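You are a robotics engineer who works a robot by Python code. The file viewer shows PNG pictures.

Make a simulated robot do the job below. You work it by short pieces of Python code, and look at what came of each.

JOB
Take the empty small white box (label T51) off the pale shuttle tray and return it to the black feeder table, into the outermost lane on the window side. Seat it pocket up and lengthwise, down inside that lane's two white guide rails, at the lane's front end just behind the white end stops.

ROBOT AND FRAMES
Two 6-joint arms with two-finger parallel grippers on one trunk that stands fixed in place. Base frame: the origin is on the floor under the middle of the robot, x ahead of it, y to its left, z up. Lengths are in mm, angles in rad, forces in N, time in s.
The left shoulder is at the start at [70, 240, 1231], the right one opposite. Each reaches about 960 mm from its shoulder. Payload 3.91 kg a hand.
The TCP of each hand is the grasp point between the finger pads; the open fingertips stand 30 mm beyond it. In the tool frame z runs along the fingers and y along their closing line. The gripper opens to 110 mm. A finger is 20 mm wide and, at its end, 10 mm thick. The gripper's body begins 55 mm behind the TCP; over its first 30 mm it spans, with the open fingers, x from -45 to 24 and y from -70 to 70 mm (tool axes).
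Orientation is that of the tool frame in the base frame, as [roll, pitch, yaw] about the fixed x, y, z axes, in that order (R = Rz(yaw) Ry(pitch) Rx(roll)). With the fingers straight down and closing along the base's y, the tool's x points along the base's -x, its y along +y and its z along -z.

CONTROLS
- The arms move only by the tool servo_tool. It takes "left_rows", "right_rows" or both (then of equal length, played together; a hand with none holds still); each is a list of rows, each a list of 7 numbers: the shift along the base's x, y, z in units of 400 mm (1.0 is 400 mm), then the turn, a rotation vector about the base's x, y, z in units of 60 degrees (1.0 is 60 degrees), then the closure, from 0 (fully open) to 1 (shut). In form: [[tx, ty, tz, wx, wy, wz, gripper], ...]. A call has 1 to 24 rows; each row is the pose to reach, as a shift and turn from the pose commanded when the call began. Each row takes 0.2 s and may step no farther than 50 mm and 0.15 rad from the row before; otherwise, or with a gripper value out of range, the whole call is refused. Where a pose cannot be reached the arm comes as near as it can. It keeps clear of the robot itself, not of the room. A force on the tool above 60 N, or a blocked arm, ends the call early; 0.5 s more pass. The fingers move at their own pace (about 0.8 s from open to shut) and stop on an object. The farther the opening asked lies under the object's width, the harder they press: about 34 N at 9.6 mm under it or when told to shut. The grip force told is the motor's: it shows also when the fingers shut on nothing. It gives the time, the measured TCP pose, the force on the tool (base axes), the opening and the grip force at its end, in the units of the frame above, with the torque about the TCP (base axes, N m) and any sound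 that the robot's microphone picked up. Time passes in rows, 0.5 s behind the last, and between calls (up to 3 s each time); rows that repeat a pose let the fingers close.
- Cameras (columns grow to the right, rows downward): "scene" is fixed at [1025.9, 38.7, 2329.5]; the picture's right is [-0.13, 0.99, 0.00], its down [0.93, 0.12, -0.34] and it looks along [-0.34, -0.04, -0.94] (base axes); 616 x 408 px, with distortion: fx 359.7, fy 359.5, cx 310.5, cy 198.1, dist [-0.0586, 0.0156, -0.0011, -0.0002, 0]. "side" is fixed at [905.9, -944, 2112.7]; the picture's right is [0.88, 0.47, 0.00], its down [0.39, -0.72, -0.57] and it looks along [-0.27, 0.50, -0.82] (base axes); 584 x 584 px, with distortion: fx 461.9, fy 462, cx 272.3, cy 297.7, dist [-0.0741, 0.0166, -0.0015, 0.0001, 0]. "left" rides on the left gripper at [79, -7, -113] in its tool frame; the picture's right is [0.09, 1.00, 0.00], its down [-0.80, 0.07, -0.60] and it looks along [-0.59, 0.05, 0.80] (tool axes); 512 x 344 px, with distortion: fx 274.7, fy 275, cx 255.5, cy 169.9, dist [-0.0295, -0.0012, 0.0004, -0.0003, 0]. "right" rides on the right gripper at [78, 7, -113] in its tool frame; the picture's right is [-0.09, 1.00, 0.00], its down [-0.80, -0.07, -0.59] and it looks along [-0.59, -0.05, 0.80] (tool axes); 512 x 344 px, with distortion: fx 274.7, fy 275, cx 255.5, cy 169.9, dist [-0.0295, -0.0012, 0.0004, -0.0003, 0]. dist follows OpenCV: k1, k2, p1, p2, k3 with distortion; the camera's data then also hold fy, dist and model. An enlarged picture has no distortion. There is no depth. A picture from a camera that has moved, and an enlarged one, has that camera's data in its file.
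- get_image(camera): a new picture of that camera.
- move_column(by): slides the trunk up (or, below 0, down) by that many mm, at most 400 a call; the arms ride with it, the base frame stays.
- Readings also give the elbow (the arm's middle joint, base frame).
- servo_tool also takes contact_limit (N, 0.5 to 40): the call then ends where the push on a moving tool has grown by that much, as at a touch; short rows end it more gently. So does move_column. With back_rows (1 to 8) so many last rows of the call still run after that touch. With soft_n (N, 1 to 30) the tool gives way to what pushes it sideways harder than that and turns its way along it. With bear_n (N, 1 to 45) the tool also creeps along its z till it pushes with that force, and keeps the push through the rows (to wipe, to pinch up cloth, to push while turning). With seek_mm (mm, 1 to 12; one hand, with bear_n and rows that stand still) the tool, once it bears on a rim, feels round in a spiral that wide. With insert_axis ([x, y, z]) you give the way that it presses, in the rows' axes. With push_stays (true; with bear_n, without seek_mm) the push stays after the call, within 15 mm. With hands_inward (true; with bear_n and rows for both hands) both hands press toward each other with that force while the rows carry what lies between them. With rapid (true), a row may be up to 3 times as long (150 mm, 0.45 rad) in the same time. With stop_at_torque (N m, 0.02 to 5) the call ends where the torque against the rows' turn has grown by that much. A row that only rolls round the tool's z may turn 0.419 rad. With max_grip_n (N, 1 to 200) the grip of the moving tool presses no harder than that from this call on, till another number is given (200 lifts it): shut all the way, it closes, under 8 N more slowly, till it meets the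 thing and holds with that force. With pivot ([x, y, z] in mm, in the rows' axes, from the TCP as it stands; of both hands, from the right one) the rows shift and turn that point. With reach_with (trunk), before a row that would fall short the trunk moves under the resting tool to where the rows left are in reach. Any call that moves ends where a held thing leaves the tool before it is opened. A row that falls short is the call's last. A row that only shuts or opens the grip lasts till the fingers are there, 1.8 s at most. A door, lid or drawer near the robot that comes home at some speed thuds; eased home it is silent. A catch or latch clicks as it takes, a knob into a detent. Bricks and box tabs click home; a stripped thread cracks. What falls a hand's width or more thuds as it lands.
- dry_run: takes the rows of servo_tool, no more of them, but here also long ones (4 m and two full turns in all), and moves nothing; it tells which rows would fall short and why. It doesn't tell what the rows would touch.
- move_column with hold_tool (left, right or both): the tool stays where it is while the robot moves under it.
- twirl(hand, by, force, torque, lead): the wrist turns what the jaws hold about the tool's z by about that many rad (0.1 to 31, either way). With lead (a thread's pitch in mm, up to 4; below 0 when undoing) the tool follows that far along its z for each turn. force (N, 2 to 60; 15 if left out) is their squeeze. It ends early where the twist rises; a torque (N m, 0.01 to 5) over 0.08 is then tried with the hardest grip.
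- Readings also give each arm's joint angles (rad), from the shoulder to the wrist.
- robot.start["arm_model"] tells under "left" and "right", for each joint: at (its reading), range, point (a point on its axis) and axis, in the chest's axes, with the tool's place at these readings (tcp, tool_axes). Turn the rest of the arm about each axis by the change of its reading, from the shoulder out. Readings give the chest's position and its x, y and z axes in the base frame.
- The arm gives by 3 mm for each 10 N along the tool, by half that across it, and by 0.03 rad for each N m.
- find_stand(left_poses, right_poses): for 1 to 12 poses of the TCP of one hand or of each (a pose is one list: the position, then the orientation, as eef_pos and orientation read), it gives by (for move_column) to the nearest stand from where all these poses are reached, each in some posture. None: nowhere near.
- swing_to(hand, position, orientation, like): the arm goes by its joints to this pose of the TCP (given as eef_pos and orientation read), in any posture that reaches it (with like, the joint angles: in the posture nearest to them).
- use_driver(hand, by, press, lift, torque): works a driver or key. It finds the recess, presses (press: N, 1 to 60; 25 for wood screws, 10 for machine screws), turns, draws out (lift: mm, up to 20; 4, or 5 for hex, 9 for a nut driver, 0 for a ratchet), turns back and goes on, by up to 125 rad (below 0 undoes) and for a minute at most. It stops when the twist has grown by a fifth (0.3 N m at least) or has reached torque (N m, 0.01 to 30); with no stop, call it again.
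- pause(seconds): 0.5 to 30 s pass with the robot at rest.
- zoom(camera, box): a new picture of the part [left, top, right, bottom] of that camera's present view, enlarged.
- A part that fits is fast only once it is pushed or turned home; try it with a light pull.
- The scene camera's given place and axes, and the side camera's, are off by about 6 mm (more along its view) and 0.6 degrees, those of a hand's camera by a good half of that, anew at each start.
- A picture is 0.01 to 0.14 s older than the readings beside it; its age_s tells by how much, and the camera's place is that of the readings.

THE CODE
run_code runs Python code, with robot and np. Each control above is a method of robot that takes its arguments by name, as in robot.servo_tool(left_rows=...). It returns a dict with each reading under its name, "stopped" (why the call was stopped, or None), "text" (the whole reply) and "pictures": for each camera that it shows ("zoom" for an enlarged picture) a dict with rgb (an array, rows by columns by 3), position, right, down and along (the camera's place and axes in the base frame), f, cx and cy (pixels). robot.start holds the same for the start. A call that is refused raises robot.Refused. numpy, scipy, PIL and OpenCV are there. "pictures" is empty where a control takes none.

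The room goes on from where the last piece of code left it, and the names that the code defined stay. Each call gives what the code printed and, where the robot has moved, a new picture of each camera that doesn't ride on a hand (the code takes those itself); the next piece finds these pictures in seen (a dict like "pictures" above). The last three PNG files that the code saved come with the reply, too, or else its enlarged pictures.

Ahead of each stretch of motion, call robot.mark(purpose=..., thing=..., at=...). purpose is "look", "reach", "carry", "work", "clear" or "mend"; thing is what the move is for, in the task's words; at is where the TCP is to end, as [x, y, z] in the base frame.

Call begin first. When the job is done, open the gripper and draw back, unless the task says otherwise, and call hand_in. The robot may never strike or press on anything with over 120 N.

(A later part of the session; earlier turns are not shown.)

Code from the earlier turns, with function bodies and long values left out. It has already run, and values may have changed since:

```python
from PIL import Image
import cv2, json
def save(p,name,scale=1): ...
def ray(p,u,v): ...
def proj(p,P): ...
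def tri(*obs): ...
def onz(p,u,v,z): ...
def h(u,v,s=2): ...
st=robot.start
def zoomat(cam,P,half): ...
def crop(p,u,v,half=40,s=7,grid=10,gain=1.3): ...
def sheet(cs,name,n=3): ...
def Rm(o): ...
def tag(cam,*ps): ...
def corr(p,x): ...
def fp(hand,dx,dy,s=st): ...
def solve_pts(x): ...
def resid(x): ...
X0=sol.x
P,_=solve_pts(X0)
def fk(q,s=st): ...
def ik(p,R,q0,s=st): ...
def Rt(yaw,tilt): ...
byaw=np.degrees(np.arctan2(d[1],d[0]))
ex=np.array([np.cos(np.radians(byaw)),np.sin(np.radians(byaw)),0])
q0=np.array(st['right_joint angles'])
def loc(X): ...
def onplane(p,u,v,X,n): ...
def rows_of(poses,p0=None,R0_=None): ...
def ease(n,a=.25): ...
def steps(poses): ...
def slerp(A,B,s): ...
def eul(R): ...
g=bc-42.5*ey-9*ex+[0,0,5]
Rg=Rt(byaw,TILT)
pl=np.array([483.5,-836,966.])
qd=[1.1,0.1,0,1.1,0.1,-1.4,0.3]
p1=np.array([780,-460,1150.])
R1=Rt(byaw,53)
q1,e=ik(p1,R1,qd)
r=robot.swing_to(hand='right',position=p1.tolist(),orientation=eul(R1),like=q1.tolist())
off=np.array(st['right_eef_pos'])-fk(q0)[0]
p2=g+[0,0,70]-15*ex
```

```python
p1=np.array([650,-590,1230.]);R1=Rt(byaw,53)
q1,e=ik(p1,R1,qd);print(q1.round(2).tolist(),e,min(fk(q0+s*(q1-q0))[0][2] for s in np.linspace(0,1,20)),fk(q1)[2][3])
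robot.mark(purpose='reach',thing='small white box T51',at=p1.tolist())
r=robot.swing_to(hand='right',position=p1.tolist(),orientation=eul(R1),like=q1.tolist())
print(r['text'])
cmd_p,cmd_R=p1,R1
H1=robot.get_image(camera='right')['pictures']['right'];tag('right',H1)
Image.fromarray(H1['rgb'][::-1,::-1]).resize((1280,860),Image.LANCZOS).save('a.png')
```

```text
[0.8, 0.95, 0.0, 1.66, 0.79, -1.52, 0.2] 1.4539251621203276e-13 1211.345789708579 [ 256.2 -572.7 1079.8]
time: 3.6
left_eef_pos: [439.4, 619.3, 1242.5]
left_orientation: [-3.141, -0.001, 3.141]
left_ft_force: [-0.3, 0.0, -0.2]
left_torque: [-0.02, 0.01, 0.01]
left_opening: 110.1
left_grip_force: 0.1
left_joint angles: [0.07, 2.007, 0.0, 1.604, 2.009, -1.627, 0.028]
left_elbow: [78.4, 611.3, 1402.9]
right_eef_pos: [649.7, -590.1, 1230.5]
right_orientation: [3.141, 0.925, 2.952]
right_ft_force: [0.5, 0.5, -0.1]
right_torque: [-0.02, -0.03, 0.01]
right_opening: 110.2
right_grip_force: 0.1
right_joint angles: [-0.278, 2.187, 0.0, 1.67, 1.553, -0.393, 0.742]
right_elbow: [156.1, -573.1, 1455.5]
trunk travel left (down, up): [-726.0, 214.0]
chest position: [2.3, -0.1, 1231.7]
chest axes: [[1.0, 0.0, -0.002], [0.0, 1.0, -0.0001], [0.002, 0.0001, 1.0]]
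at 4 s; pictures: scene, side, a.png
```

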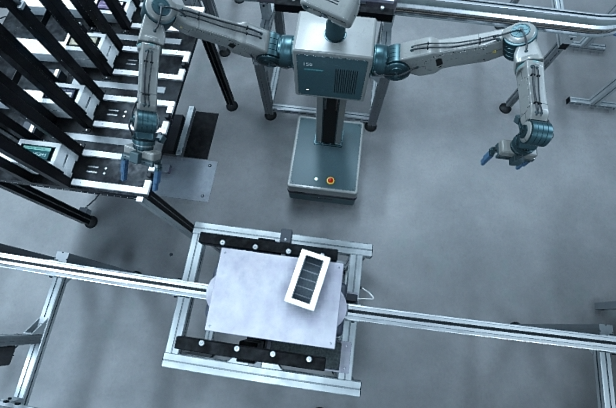

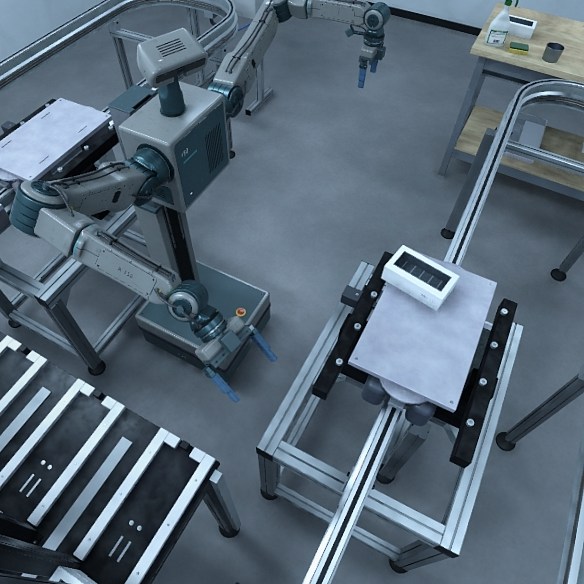

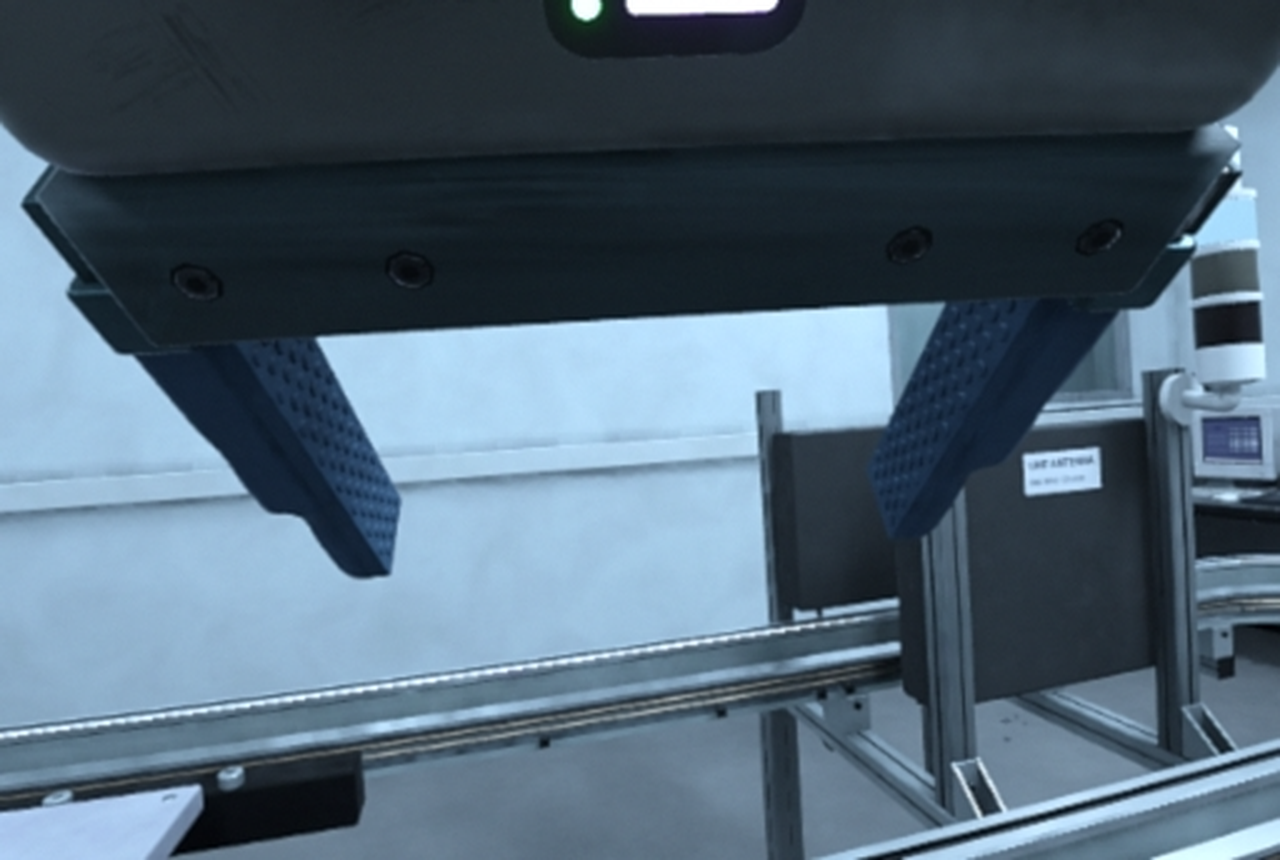

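```python
z=robot.zoom(camera='right',box=[20,140,190,250])['pictures']['zoom']
Image.fromarray(z['rgb'][::-1,::-1]).resize((1024,688),Image.LANCZOS).save('a.png')
qa=np.array(r['right_joint angles'])
for p,T in [((800,-290,1120),40),((760,-400,1150),40),((740,-460,1170),45),((720,-520,1190),45),((780,-460,1150),40),((800,-400,1150),35),((840,-300,1140),30),(p2,27)]:
    p=np.array(p,float);q,e=ik(p,Rt(byaw,T),qd)
    tr=[fk(qa+s*(q-qa)) for s in np.linspace(0,1,20)]
    a=np.array([t[0] for t in tr]);u=(a[-1]-a[0]);L=np.linalg.norm(u);u/=L
    tt=np.clip((a-a[0])@u,0,L)
    print(p,T,q.round(2).tolist(),'dip',round(p[2]-a[:,2].min()),'dev',round(np.linalg.norm(a-a[0]-tt[:,None]*u,axis=1).max()),'elb',tr[-1][2][3],'ymin',a[:,1].min().round())
```

```text
[ 800. -290. 1120.] 40 [0.97, 0.06, 0.0, 1.42, -0.07, -1.69, 0.12] dip 94 dev 205 elb [ 418.7 -262.9 1017.1] ymin -724.0
[ 760. -400. 1150.] 40 [0.96, 0.31, 0.0, 1.51, 0.18, -1.78, 0.1] dip 68 dev 165 elb [ 401.9 -364.2 1025.1] ymin -715.0
[ 740. -460. 1170.] 45 [0.93, 0.46, 0.0, 1.56, 0.33, -1.71, 0.11] dip 53 dev 146 elb [ 375.5 -424.  1029. ] ymin -707.0
[ 720. -520. 1190.] 45 [0.94, 0.61, 0.0, 1.53, 0.47, -1.7, 0.09] dip 41 dev 145 elb [ 353.9 -474.6 1050.9] ymin -715.0
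[ 780. -460. 1150.] 40 [1.01, 0.4, 0.0, 1.36, 0.26, -1.68, 0.05] dip 54 dev 179 elb [ 400.3 -399.8 1048.3] ymin -745.0
[ 800. -400. 1150.] 35 [1.08, 0.26, 0.0, 1.28, 0.13, -1.75, 0.06] dip 78 dev 196 elb [ 428.1 -347.4 1063. ] ymin -757.0
[ 840. -300. 1140.] 30 [1.17, 0.07, 0.0, 1.08, -0.04, -1.73, 0.11] dip 113 dev 232 elb [ 454.9 -269.  1093.1] ymin -783.0
[ 855.   -28.4 1118.8] 27 [1.31, -0.33, 0.0, 0.69, -0.3, -1.58, 0.42] dip 197 dev 323 elb [ 449.8 -106.9 1152.4] ymin -820.0
at 4 s; pictures: a.png
```

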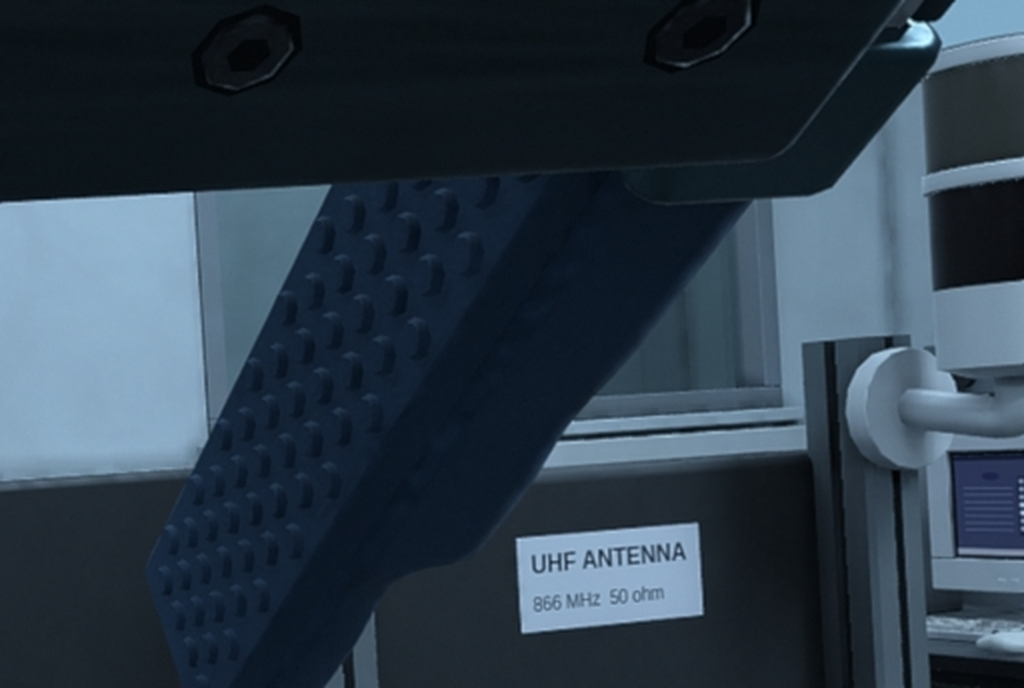

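```python
cands=[]
for x in (650,700,750):
 for y in (-420,-460,-500):
  for zz in (1120,1160,1200):
   for T in (35,45,53):
    p=np.array([x,y,zz],float);q,e=ik(p,Rt(byaw,T),qd)
    if q[1]>.52 or q[5]<-1.85: continue
    tr=[fk(qa+s*(q-qa)) for s in np.linspace(0,1,20)]
    a=np.array([t[0] for t in tr]);u=(a[-1]-a[0]);L=np.linalg.norm(u);u/=L
    tt=np.clip((a-a[0])@u,0,L)
    cands.append((round(p[2]-a[:,2].min()),round(np.linalg.norm(a-a[0]-tt[:,None]*u,axis=1).max()),p.tolist(),T,q.round(2).tolist(),tr[-1][2][3].round().tolist()))
for c in sorted(cands)[:30]: print(c)
```

```text
(32, 147, [750.0, -460.0, 1120.0], 53, [0.78, 0.48, 0.0, 1.61, 0.32, -1.47, 0.15], [339.0, -428.0, 986.0])
(33, 185, [750.0, -500.0, 1120.0], 35, [0.95, 0.5, 0.0, 1.37, 0.36, -1.73, 0.04], [375.0, -436.0, 1039.0])
(36, 159, [750.0, -460.0, 1120.0], 45, [0.85, 0.46, 0.0, 1.54, 0.32, -1.61, 0.11], [359.0, -421.0, 1004.0])
(39, 141, [700.0, -420.0, 1120.0], 53, [0.69, 0.46, 0.0, 1.82, 0.3, -1.59, 0.23], [318.0, -423.0, 961.0])
(41, 149, [700.0, -420.0, 1120.0], 45, [0.76, 0.44, 0.0, 1.76, 0.31, -1.73, 0.19], [339.0, -416.0, 977.0])
(42, 179, [750.0, -460.0, 1120.0], 35, [0.94, 0.43, 0.0, 1.43, 0.3, -1.77, 0.07], [383.0, -410.0, 1028.0])
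(43, 152, [750.0, -420.0, 1120.0], 53, [0.78, 0.39, 0.0, 1.65, 0.23, -1.51, 0.15], [350.0, -395.0, 975.0])
(46, 137, [750.0, -460.0, 1160.0], 53, [0.85, 0.47, 0.0, 1.6, 0.32, -1.54, 0.13], [358.0, -427.0, 1008.0])
(47, 161, [750.0, -420.0, 1120.0], 45, [0.85, 0.37, 0.0, 1.59, 0.24, -1.65, 0.13], [369.0, -389.0, 994.0])
(47, 182, [750.0, -500.0, 1160.0], 35, [1.03, 0.49, 0.0, 1.35, 0.35, -1.79, 0.02], [390.0, -433.0, 1063.0])
(50, 151, [750.0, -460.0, 1160.0], 45, [0.93, 0.45, 0.0, 1.53, 0.32, -1.68, 0.1], [377.0, -419.0, 1027.0])
(52, 177, [750.0, -420.0, 1120.0], 35, [0.93, 0.35, 0.0, 1.48, 0.23, -1.81, 0.1], [391.0, -382.0, 1019.0])
(54, 128, [700.0, -420.0, 1160.0], 53, [0.77, 0.46, 0.0, 1.82, 0.31, -1.66, 0.21], [341.0, -422.0, 983.0])
(55, 157, [750.0, -500.0, 1200.0], 45, [1.02, 0.52, 0.0, 1.45, 0.37, -1.69, 0.05], [384.0, -443.0, 1062.0])
(56, 136, [700.0, -420.0, 1160.0], 45, [0.84, 0.44, 0.0, 1.75, 0.31, -1.81, 0.18], [360.0, -414.0, 1000.0])
(57, 174, [750.0, -460.0, 1160.0], 35, [1.02, 0.42, 0.0, 1.41, 0.29, -1.83, 0.06], [398.0, -408.0, 1053.0])
(58, 138, [750.0, -420.0, 1160.0], 53, [0.85, 0.39, 0.0, 1.65, 0.23, -1.58, 0.14], [369.0, -394.0, 998.0])
(62, 132, [750.0, -460.0, 1200.0], 53, [0.94, 0.47, 0.0, 1.58, 0.32, -1.6, 0.11], [377.0, -425.0, 1032.0])
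(62, 150, [750.0, -420.0, 1160.0], 45, [0.92, 0.37, 0.0, 1.57, 0.23, -1.72, 0.11], [387.0, -388.0, 1018.0])
(64, 185, [750.0, -500.0, 1200.0], 35, [1.11, 0.48, 0.0, 1.32, 0.32, -1.84, 0.0], [405.0, -430.0, 1089.0])
(66, 149, [750.0, -460.0, 1200.0], 45, [1.01, 0.44, 0.0, 1.5, 0.3, -1.74, 0.08], [394.0, -416.0, 1052.0])
(71, 117, [700.0, -420.0, 1200.0], 53, [0.86, 0.45, 0.0, 1.8, 0.31, -1.74, 0.19], [363.0, -419.0, 1008.0])
(75, 131, [750.0, -420.0, 1200.0], 53, [0.94, 0.38, 0.0, 1.63, 0.23, -1.65, 0.12], [389.0, -392.0, 1023.0])
(79, 146, [750.0, -420.0, 1200.0], 45, [1.01, 0.36, 0.0, 1.55, 0.22, -1.78, 0.1], [404.0, -385.0, 1044.0])
at 4 s; pictures: none, as the robot has not moved
```

```python
for p,T in [((750,-460,1120),45),((750,-460,1120),53),((760,-490,1110),45),((700,-420,1120),45)]:
    p=np.array(p,float);R=Rt(byaw,T);q,e=ik(p,R,qd)
    robot.mark(purpose='reach',thing='small white box T51',at=p.tolist())
    try:
        r=robot.swing_to(hand='right',position=p.tolist(),orientation=eul(R),like=q.tolist())
        print(r['text']);cmd_p,cmd_R=p,R;break
    except robot.Refused as E: print(p,T,q.round(2).tolist(),E)
```

```text
[ 750. -460. 1120.] 45 [0.85, 0.46, 0.0, 1.54, 0.32, -1.61, 0.11] it found no way there; nothing moved
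[ 750. -460. 1120.] 53 [0.78, 0.48, 0.0, 1.61, 0.32, -1.47, 0.15] it found no way there; nothing moved
[ 760. -490. 1110.] 45 [0.85, 0.5, 0.0, 1.46, 0.36, -1.54, 0.08] it found no way there; nothing moved
[ 700. -420. 1120.] 45 [0.76, 0.44, 0.0, 1.76, 0.31, -1.73, 0.19] it found no way there; nothing moved
at 4 s; pictures: scene, side
```

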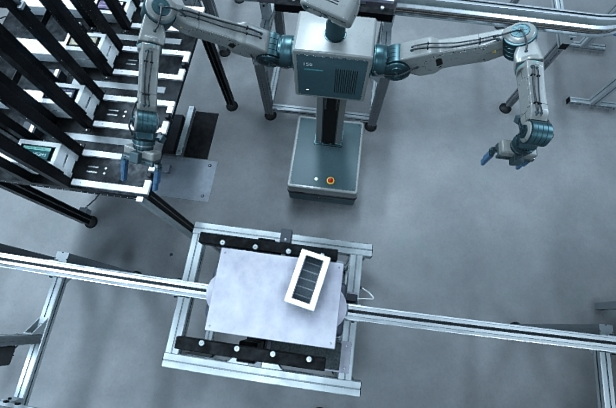

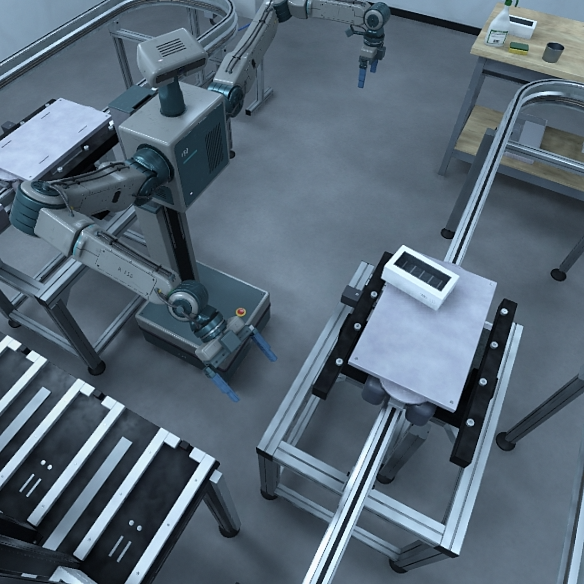

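```python
def pathinfo(qa,q):
    tr=[fk(qa+s*(q-qa)) for s in np.linspace(0,1,20)]
    a=np.array([t[0] for t in tr]);u=(a[-1]-a[0]);L=np.linalg.norm(u);u/=L
    tt=np.clip((a-a[0])@u,0,L)
    return round(min(a[0,2],a[-1,2])-a[:,2].min()),round(np.linalg.norm(a-a[0]-tt[:,None]*u,axis=1).max()),tr[-1][2][3].round().tolist()
cands=[]
for x in (780,820,860):
 for y in (-480,-520,-560):
  for zz in (1080,1120,1160):
   for T in (45,53,62,70):
    p=np.array([x,y,zz],float);q,e=ik(p,Rt(byaw,T),qd)
    if q[1]>.55 or q[5]<-1.3: continue
    d_,v_,el=pathinfo(qa,q)
    if d_<45 and v_<190: cands.append((q[5].round(2),d_,v_,p.tolist(),T,q.round(2).tolist(),el))
for c in sorted(cands): print(c)
# does find_stand / dry_run accept elbow-down-only poses with a strongly bent wrist?
for j6 in (-1.0,-1.3,-1.5,-1.7,-1.9):
    a,B,_=fk(np.array([0.9,0.3,0,1.4,0.2,j6,0.1]))
    print(j6,robot.find_stand(right_poses=[list(a)+eul(B)])['text'],robot.dry_run(right_rows=rows_of([(a,B,0.5)]))['text'][-150:])
```

```text
(np.float64(-1.3), 40, 137, [780.0, -480.0, 1160.0], 62, [0.83, 0.49, 0.0, 1.53, 0.32, -1.3, 0.12], [352.0, -432.0, 1004.0])
(np.float64(-1.28), 12, 174, [780.0, -520.0, 1080.0], 53, [0.78, 0.54, 0.0, 1.4, 0.4, -1.28, 0.07], [332.0, -450.0, 996.0])
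(np.float64(-1.23), 44, 160, [820.0, -480.0, 1160.0], 62, [0.92, 0.43, 0.0, 1.37, 0.28, -1.23, 0.06], [378.0, -411.0, 1022.0])
(np.float64(-1.22), 27, 147, [780.0, -480.0, 1120.0], 62, [0.76, 0.49, 0.0, 1.53, 0.32, -1.22, 0.13], [334.0, -432.0, 984.0])
(np.float64(-1.18), 35, 171, [820.0, -520.0, 1160.0], 62, [0.93, 0.49, 0.0, 1.31, 0.35, -1.18, 0.02], [371.0, -435.0, 1033.0])
(np.float64(-1.16), 31, 168, [820.0, -480.0, 1120.0], 62, [0.85, 0.43, 0.0, 1.37, 0.28, -1.16, 0.07], [363.0, -411.0, 1001.0])
(np.float64(-1.15), 16, 158, [780.0, -480.0, 1080.0], 62, [0.7, 0.48, 0.0, 1.52, 0.31, -1.15, 0.14], [318.0, -430.0, 966.0])
(np.float64(-1.13), 37, 127, [780.0, -480.0, 1160.0], 70, [0.77, 0.5, 0.0, 1.57, 0.31, -1.13, 0.15], [334.0, -437.0, 987.0])
(np.float64(-1.12), 23, 176, [820.0, -520.0, 1120.0], 62, [0.86, 0.49, 0.0, 1.31, 0.36, -1.12, 0.03], [357.0, -435.0, 1013.0])
(np.float64(-1.09), 20, 179, [820.0, -480.0, 1080.0], 62, [0.79, 0.43, 0.0, 1.36, 0.28, -1.09, 0.08], [349.0, -409.0, 983.0])
(np.float64(-1.07), 41, 148, [820.0, -480.0, 1160.0], 70, [0.85, 0.44, 0.0, 1.42, 0.27, -1.07, 0.09], [362.0, -415.0, 1003.0])
(np.float64(-1.06), 24, 139, [780.0, -480.0, 1120.0], 70, [0.7, 0.5, 0.0, 1.57, 0.3, -1.06, 0.16], [316.0, -436.0, 969.0])
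(np.float64(-1.04), 13, 185, [820.0, -520.0, 1080.0], 62, [0.8, 0.49, 0.0, 1.29, 0.36, -1.04, 0.04], [344.0, -433.0, 996.0])
(np.float64(-1.02), 31, 157, [820.0, -520.0, 1160.0], 70, [0.86, 0.51, 0.0, 1.36, 0.35, -1.02, 0.05], [355.0, -440.0, 1015.0])
(np.float64(-1.0), 28, 158, [820.0, -480.0, 1120.0], 70, [0.79, 0.44, 0.0, 1.41, 0.27, -1.0, 0.1], [347.0, -414.0, 984.0])
(np.float64(-0.98), 14, 149, [780.0, -480.0, 1080.0], 70, [0.63, 0.49, 0.0, 1.55, 0.28, -0.98, 0.17], [300.0, -433.0, 952.0])
(np.float64(-0.95), 19, 165, [820.0, -520.0, 1120.0], 70, [0.8, 0.51, 0.0, 1.35, 0.35, -0.95, 0.06], [341.0, -439.0, 997.0])
(np.float64(-0.95), 36, 189, [860.0, -520.0, 1160.0], 70, [0.96, 0.45, 0.0, 1.18, 0.32, -0.95, -0.01], [384.0, -419.0, 1038.0])
(np.float64(-0.92), 18, 169, [820.0, -480.0, 1080.0], 70, [0.73, 0.43, 0.0, 1.39, 0.26, -0.92, 0.11], [333.0, -412.0, 968.0])
(np.float64(-0.92), 32, 184, [860.0, -480.0, 1120.0], 70, [0.88, 0.39, 0.0, 1.24, 0.24, -0.92, 0.04], [376.0, -395.0, 1006.0])
(np.float64(-0.88), 11, 174, [820.0, -520.0, 1080.0], 70, [0.74, 0.5, 0.0, 1.33, 0.35, -0.88, 0.06], [328.0, -436.0, 980.0])
-1.0 by: 0.0 32.0 mm and 0.175 rad; another posture of the arm reaches the last pose; with reach_with the robot looks for a place from which the rows are in reach)
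-1.3 by: 0.0 33.0 mm and 0.052 rad; another posture of the arm reaches the last pose; with reach_with the robot looks for a place from which the rows are in reach)
-1.5 by: 0.0 32.0 mm and 0.052 rad; another posture of the arm reaches the last pose; with reach_with the robot looks for a place from which the rows are in reach)
-1.7 by: 0.0 31.0 mm and 0.157 rad; another posture of the arm reaches the last pose; with reach_with the robot looks for a place from which the rows are in reach)
-1.9 by: 0.0 30.0 mm and 0.244 rad; another posture of the arm reaches the last pose; with reach_with the robot looks for a place from which the rows are in reach)
at 4 s; pictures: scene, side
```

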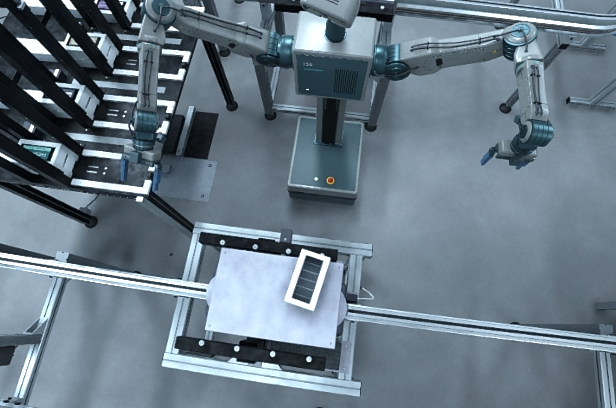

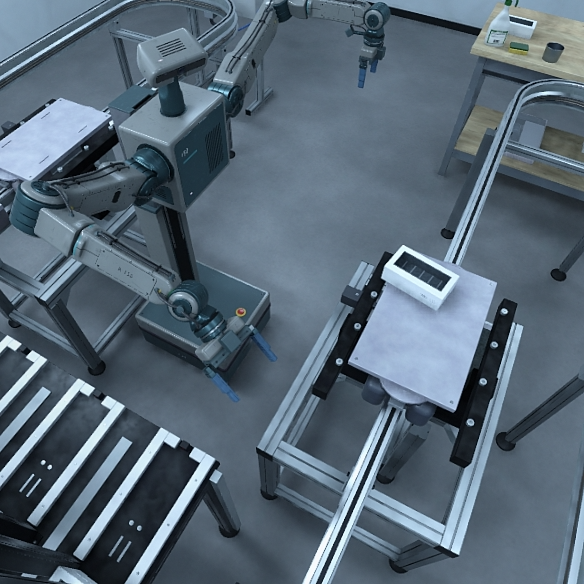

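```python
cands=[]
for x in (660,700,740):
 for y in (-460,-490,-520):
  for zz in (1060,1080,1100):
   for T in (22,27,32):
    p=np.array([x,y,zz],float);q,e=ik(p,Rt(byaw,T),qd)
    if q[1]>.56 or q[5]<-1.92: continue
    d_,v_,el=pathinfo(qa,q)
    if d_<45 and v_<195 and el[2]>zz-50: cands.append((el[2]-zz,d_,v_,p.tolist(),T,q.round(2).tolist(),el))
for c in sorted(cands)[::-1][:8]: print(c)
tries=[(c[3],c[4]) for c in sorted(cands)[::-1][:3]]+[((780,-480,1120),62),((820,-520,1160),62),((820,-520,1160),70)]
for p,T in tries:
    p=np.array(p,float);R=Rt(byaw,T);q,e=ik(p,R,qd)
    robot.mark(purpose='reach',thing='small white box T51',at=p.tolist())
    try:
        r=robot.swing_to(hand='right',position=p.tolist(),orientation=eul(R),like=q.tolist())
        print(p,T,r['text']);cmd_p,cmd_R=p,R;break
    except robot.Refused as E: print(p,T,q.round(2).tolist(),E)
```

```text
[ 780. -480. 1120.] 62 [0.76, 0.49, 0.0, 1.53, 0.32, -1.22, 0.13] it found no way there; nothing moved
[ 820. -520. 1160.] 62 [0.93, 0.49, 0.0, 1.31, 0.35, -1.18, 0.02] it found no way there; nothing moved
[ 820. -520. 1160.] 70 [0.86, 0.51, 0.0, 1.36, 0.35, -1.02, 0.05] it found no way there; nothing moved
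at 4 s; pictures: scene, side
```

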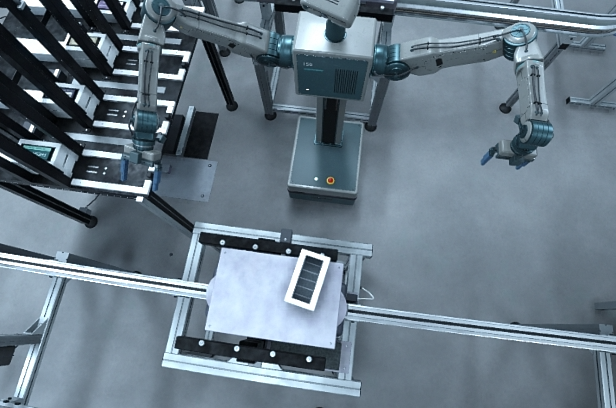

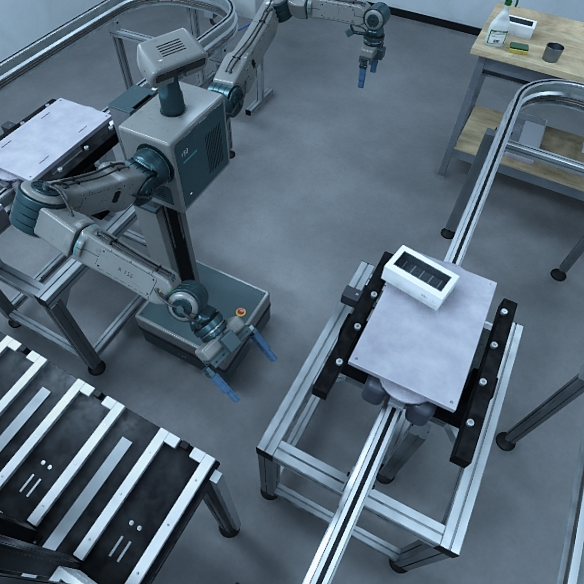

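```python
def wrist(p,R): return p-190*R[:,2]
def tcp(w,R): return w+190*R[:,2]
offa=np.array(r['right_eef_pos'])-fk(qa)[0];print(offa)
cen=fk([0,np.pi/2,0,1.6,0,0,0])[2][3];w_=fk([0,np.pi/2,0,1.6,0,0,0])[2][5];print(cen,np.linalg.norm(w_-cen),w_)
cen=np.array([cen[0],cen[1],1232.]);Lf=np.linalg.norm(w_-cen)
def sph(rad,el,az): 
    el,az=np.radians([el,az]);return cen+rad*np.array([np.cos(el)*np.cos(az),np.sin(az),np.sin(el)*np.cos(az)])
w0=wrist(cmd_p,cmd_R);v=w0-cen;r0=np.linalg.norm(v);el0=np.degrees(np.arctan2(v[2],v[0]));az0=np.degrees(np.arcsin(v[1]/r0));print(r0,el0,az0)
pB=np.array([760,-400,1150.]);RB=Rt(byaw,45);wB=wrist(pB,RB)
for inside in (0,4,10):
  for e1,e2 in ((20,10),(25,5),(15,-5),(5,20)):
    W=[w0+s*(sph(Lf-inside,e1,az0)-w0) for s in (.3,.6,.85,1)]+[sph(Lf-inside,e,az0) for e in np.linspace(e1,e2,5)[1:]]
    W+=[W[-1]+s*(wB-W[-1]) for s in ease(9)]
    poses=[(tcp(w,cmd_R),cmd_R,.5) for w in W]
    print(inside,e1,e2,steps(poses)[0].round(),robot.dry_run(right_rows=rows_of(poses))['text'][:160])
print(robot.find_stand(right_poses=[[400,-850,880]+eul(Rt(-60,27))])['text'])
```

```text
[ 2.6  1.  -2.6]
[  89.6 -650.3 1232.4] 360.5786741331869 [ 450.1 -659.9 1232.3]
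435.4853253861325 15.277500314505184 11.746417070072274
0 20 10 41.0 right hand would fall short: row 5, 8 (row 5: the arm can't take that pose from this posture; short by 16.0 mm and 0.0 rad; another posture of the arm reaches t
0 25 5 41.0 right hand would fall short: row 4, 8 (row 4: the arm can't take that pose from this posture; short by 3.0 mm and 0.0 rad; another posture of the arm reaches th
0 15 -5 43.0 right hand would fall short: row 8 (row 8: the arm can't take that pose from this posture; short by 20.0 mm and 0.0 rad; another posture of the arm reaches the 
0 5 20 44.0 right hand would fall short: row 8 (row 8: the arm can't take that pose from this posture; short by 12.0 mm and 0.0 rad; another posture of the arm reaches the 
4 20 10 42.0 right hand would fall short: row 4, 5, 6, 7, 8 (row 4: the arm can't take that pose from this posture; short by 7.0 mm and 0.0 rad; another posture of the arm r
4 25 5 41.0 right hand would fall short: row 4, 5, 6, 7, 8 (row 4: the arm can't take that pose from this posture; short by 9.0 mm and 0.0 rad; another posture of the arm r
4 15 -5 43.0 right hand would fall short: row 4, 5, 6, 7, 8, 9 (row 4: the arm can't take that pose from this posture; short by 6.0 mm and 0.0 rad; another posture of the ar
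4 5 20 44.0 right hand would fall short: row 4, 5, 6, 7, 8 (row 4: the arm can't take that pose from this posture; short by 8.0 mm and 0.0 rad; another posture of the arm r
10 20 10 42.0 right hand would fall short: row 4, 5, 6, 7, 8, 9 (row 4: the arm can't take that pose from this posture; short by 13.0 mm and 0.0 rad; another posture of the a
10 25 5 42.0 right hand would fall short: row 4, 5, 6, 7, 8, 9 (row 4: the arm can't take that pose from this posture; short by 16.0 mm and 0.0 rad; another posture of the a
10 15 -5 44.0 right hand would fall short: row 4, 5, 6, 7, 8, 9 (row 4: the arm can't take that pose from this posture; short by 12.0 mm and 0.0 rad; another posture of the a
10 5 20 45.0 right hand would fall short: row 4, 5, 6, 7, 8, 9 (row 4: the arm can't take that pose from this posture; short by 16.0 mm and 0.0 rad; another posture of the a
by: -400.0
at 4 s; pictures: scene, side
```

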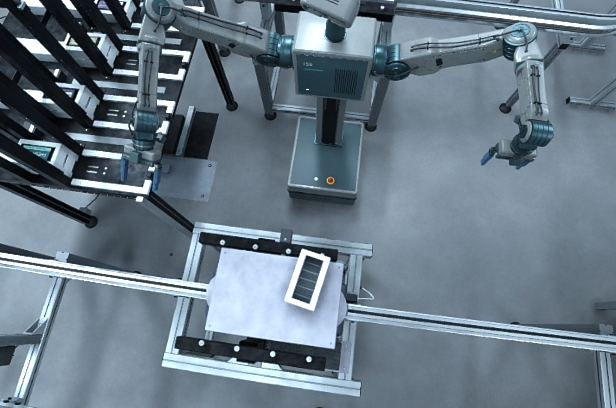

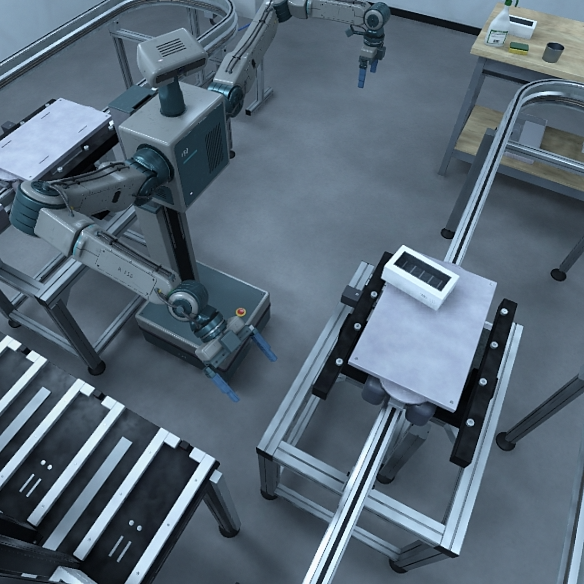

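```python
W=[w0+s*(sph(Lf,15,az0)-w0) for s in (.3,.6,.85,1)]+[sph(Lf,e,az0) for e in np.linspace(15,-5,5)[1:]]
W+=[W[-1]+s*(wB-W[-1]) for s in ease(9)[[0,1,2,5,8]]]
pre=[(tcp(w,cmd_R),cmd_R,.5) for w in W]
for T in (27,32):
    Rg_=Rt(byaw,T);Rp_=Rt(-90,T)
    rest=[(p2,Rg_,.5),(g,Rg_,.5),(g+[10,10,0],Rg_,.5),(g+[0,0,70],Rg_,.5),(np.array([850,-300,1120]),Rt(-35,T),.5),(np.array([720,-620,1100]),Rt(-65,T),.5),(pl+[0,0,60],Rp_,.5),(pl,Rp_,.5),(pl+[0,50,140],Rp_,.5)]
    print(len(pre),robot.dry_run(right_rows=rows_of(pre+rest))['text'])
for el in (5,10,15):
  for T in (30,35,40):
    R=Rt(byaw,T);p=tcp(sph(Lf+15,el,az0),R);q,e=ik(p,R,[.5,1.2,0,1.6,1,-1.5,.2]);print(el,T,p,q.round(2).tolist(),pathinfo(qa,q))
```

```text
13 right hand would fall short: row 8 (row 8: the arm can't take that pose from this posture; short by 20.0 mm and 0.0 rad; another posture of the arm reaches the last pose; with reach_with the robot looks for a place from which the rows are in reach)
13 right hand would fall short: row 8 (row 8: the arm can't take that pose from this posture; short by 20.0 mm and 0.0 rad; another posture of the arm reaches the last pose; with reach_with the robot looks for a place from which the rows are in reach)
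5 30 [ 549.3 -591.6 1099.5] [0.34, 1.29, 0.0, 1.8, 1.16, -1.48, 0.39] (0, 58, [127.0, -634.0, 1130.0])
5 35 [ 563.  -594.2 1108.4] [0.34, 1.29, 0.0, 1.8, 1.13, -1.4, 0.4] (0, 57, [127.0, -634.0, 1130.0])
5 40 [ 575.9 -596.7 1118.5] [0.34, 1.29, 0.0, 1.8, 1.09, -1.32, 0.41] (0, 56, [127.0, -634.0, 1130.0])
10 30 [ 545.1 -591.6 1131.3] [0.42, 1.29, 0.0, 1.8, 1.18, -1.56, 0.39] (0, 58, [134.0, -634.0, 1136.0])
10 35 [ 558.8 -594.2 1140.2] [0.42, 1.29, 0.0, 1.8, 1.15, -1.48, 0.39] (0, 57, [134.0, -634.0, 1136.0])
10 40 [ 571.7 -596.7 1150.3] [0.42, 1.29, 0.0, 1.8, 1.12, -1.4, 0.39] (0, 55, [134.0, -634.0, 1136.0])
15 30 [ 538.1 -591.6 1162.6] [0.5, 1.29, 0.0, 1.8, 1.2, -1.64, 0.38] (0, 57, [141.0, -634.0, 1143.0])
15 35 [ 551.9 -594.2 1171.5] [0.5, 1.29, 0.0, 1.8, 1.17, -1.55, 0.38] (0, 55, [141.0, -634.0, 1143.0])
15 40 [ 564.8 -596.7 1181.6] [0.5, 1.29, 0.0, 1.8, 1.14, -1.47, 0.38] (0, 53, [141.0, -634.0, 1143.0])
at 4 s; pictures: scene, side
```

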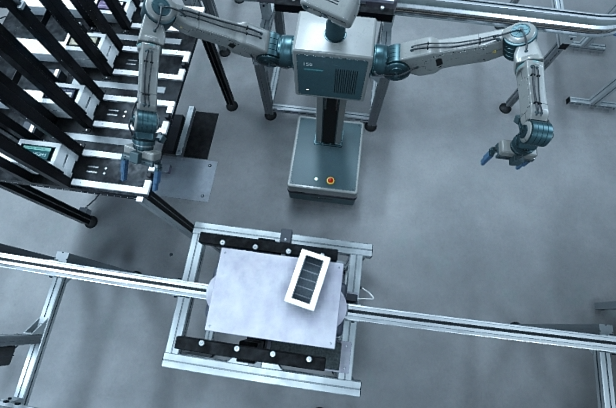

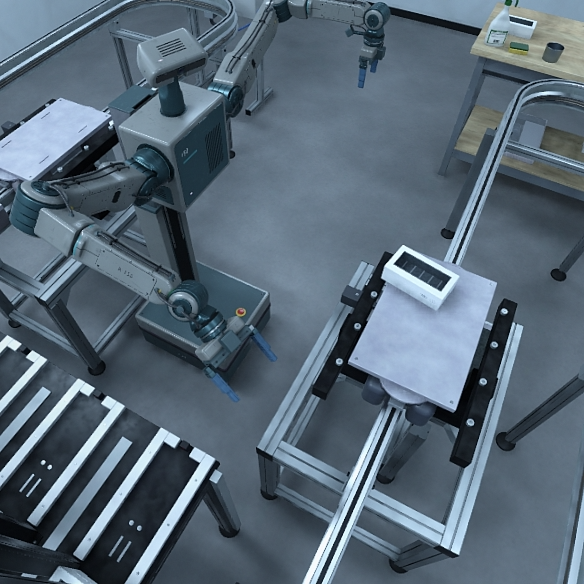

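```python
R=Rt(byaw,30);p=tcp(sph(Lf+15,10,az0),R);q,e=ik(p,R,[.5,1.2,0,1.6,1,-1.5,.2])
robot.mark(purpose='reach',thing='small white box T51',at=p.tolist())
r=robot.swing_to(hand='right',position=p.tolist(),orientation=eul(R),like=q.tolist())
print(r['text']);cmd_p,cmd_R=p,R
H2=robot.get_image(camera='right')['pictures']['right'];tag('right',H2);save(H2,'a.png',2)
```

```text
time: 6.4
left_eef_pos: [439.4, 619.3, 1242.5]
left_orientation: [-3.141, -0.001, 3.141]
left_ft_force: [-0.4, 0.7, -0.7]
left_torque: [0.0, 0.02, 0.02]
left_opening: 110.1
left_grip_force: 0.0
left_joint angles: [0.07, 2.007, 0.0, 1.604, 2.009, -1.627, 0.028]
left_elbow: [78.5, 611.7, 1408.5]
right_eef_pos: [545.2, -591.3, 1131.6]
right_orientation: [-3.137, 0.522, 2.956]
right_ft_force: [-0.1, -0.3, 0.1]
right_torque: [-0.03, 0.0, -0.01]
right_opening: 110.2
right_grip_force: 0.0
right_joint angles: [0.408, 1.307, 0.0, 1.806, 1.197, -1.548, 0.391]
right_elbow: [132.5, -637.8, 1140.2]
trunk travel left (down, up): [-726.0, 214.0]
chest position: [2.3, -0.2, 1231.6]
chest axes: [[1.0, 0.0, -0.0019], [0.0, 1.0, 0.0], [0.0019, 0.0, 1.0]]
at 6 s; pictures: scene, side, a.png
```

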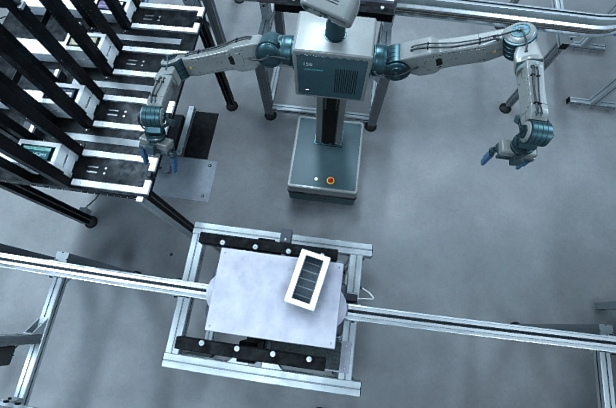

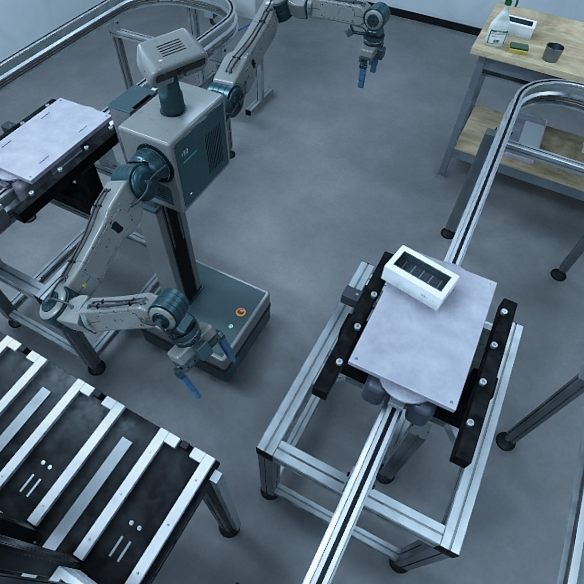

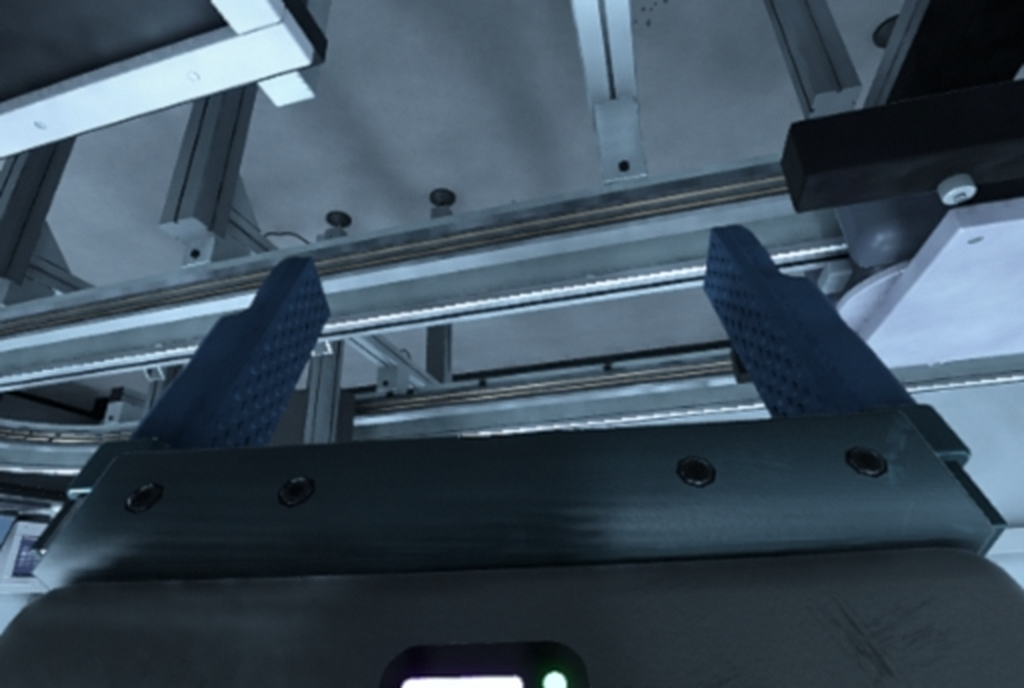

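```python
H2a=robot.zoom(camera='right',box=[0,0,170,114])['pictures']['zoom'];H2b=robot.zoom(camera='right',box=[400,70,512,146])['pictures']['zoom'];tag('right',H2a,H2b)
def bez(ctrl,ss):
    ctrl=np.array(ctrl,float);t=np.linspace(0,1,400)
    from math import comb
    n=len(ctrl)-1;c=sum(comb(n,i)*(t**i*(1-t)**(n-i))[:,None]*ctrl[i] for i in range(n+1))
    L=np.r_[0,np.cumsum(np.linalg.norm(np.diff(c,axis=0),axis=1))];L/=L[-1]
    return np.stack([np.interp(ss,L,c[:,k]) for k in range(3)],1)
def show(r): print({k:r[k] for k in r if k.startswith('right_') or k in('stopped','time','chest position')}); 
def go(poses,**kw):
    global cmd_p,cmd_R,r
    r=robot.servo_tool(right_rows=rows_of(poses),**kw)
    if r['stopped'] is None: cmd_p,cmd_R=np.array(poses[-1][0],float),poses[-1][1]
    else: cmd_p,cmd_R=np.array(r['right_eef_pos']),Rm(r['right_orientation'])
    print('\n'.join(l for l in r['text'].split('\n') if not l.startswith(('left','chest axes','trunk'))));return r
p2=g-68*Rg[:,2]
ss=ease(19)
poses=[(p,slerp(cmd_R,Rg,s),.5*min(1,s*1.3)) for p,s in zip(bez([cmd_p,[800,-420,1125],p2],ss),ss)]
q=np.array(r['right_joint angles']);Q=[]
for p,R,_ in poses: q,e=ik(p,R,q);Q.append(q)
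print(steps(poses),np.min(Q,0).round(2).tolist(),np.abs(np.diff(Q,axis=0)).max())
t=robot.dry_run(right_rows=rows_of(poses))['text'];print(t)
if 'would fall short' not in t and steps(poses)[0]<50:
    robot.mark(purpose='reach',thing='small white box T51',at=p2.tolist())
    go(poses)
    H3=robot.get_image(camera='right')['pictures']['right'];tag('right',H3)
    im=cv2.resize(H3['rgb'],None,fx=2.5,fy=2.5,interpolation=cv2.INTER_CUBIC)
    for k in P:
        if k[0]=='b':
            u,v=proj(corr(H3,X0),P[k])[0];cv2.circle(im,(int((u+.5)*2.5),int((v+.5)*2.5)),3,(255,0,0),-1)
    Image.fromarray(im).save('a.png');save(H2a,'b.png',2);save(H2b,'c.png',2)
```

```text
(np.float64(46.35664890319311), 0.0036743773726196746) [0.45, -0.35, 0.0, 0.81, -0.33, -1.98, 0.1] 0.16227975056171828
every row is in reach
time: 11.5
right_eef_pos: [840.2, -26.2, 1109.7]
right_orientation: [3.137, 0.47, 2.951]
right_ft_force: [-0.2, -0.5, -0.4]
right_torque: [0.03, -0.01, 0.01]
right_opening: 54.1
right_grip_force: 0.0
right_joint angles: [1.227, -0.349, 0.0, 0.848, -0.332, -1.655, 0.394]
right_elbow: [440.8, -98.5, 1119.0]
right joints allow a turn about the tool's z of: [2.618, -3.316]
chest position: [2.9, 1.7, 1231.1]
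at 11 s; pictures: scene, side, a.png, b.png, c.png
```

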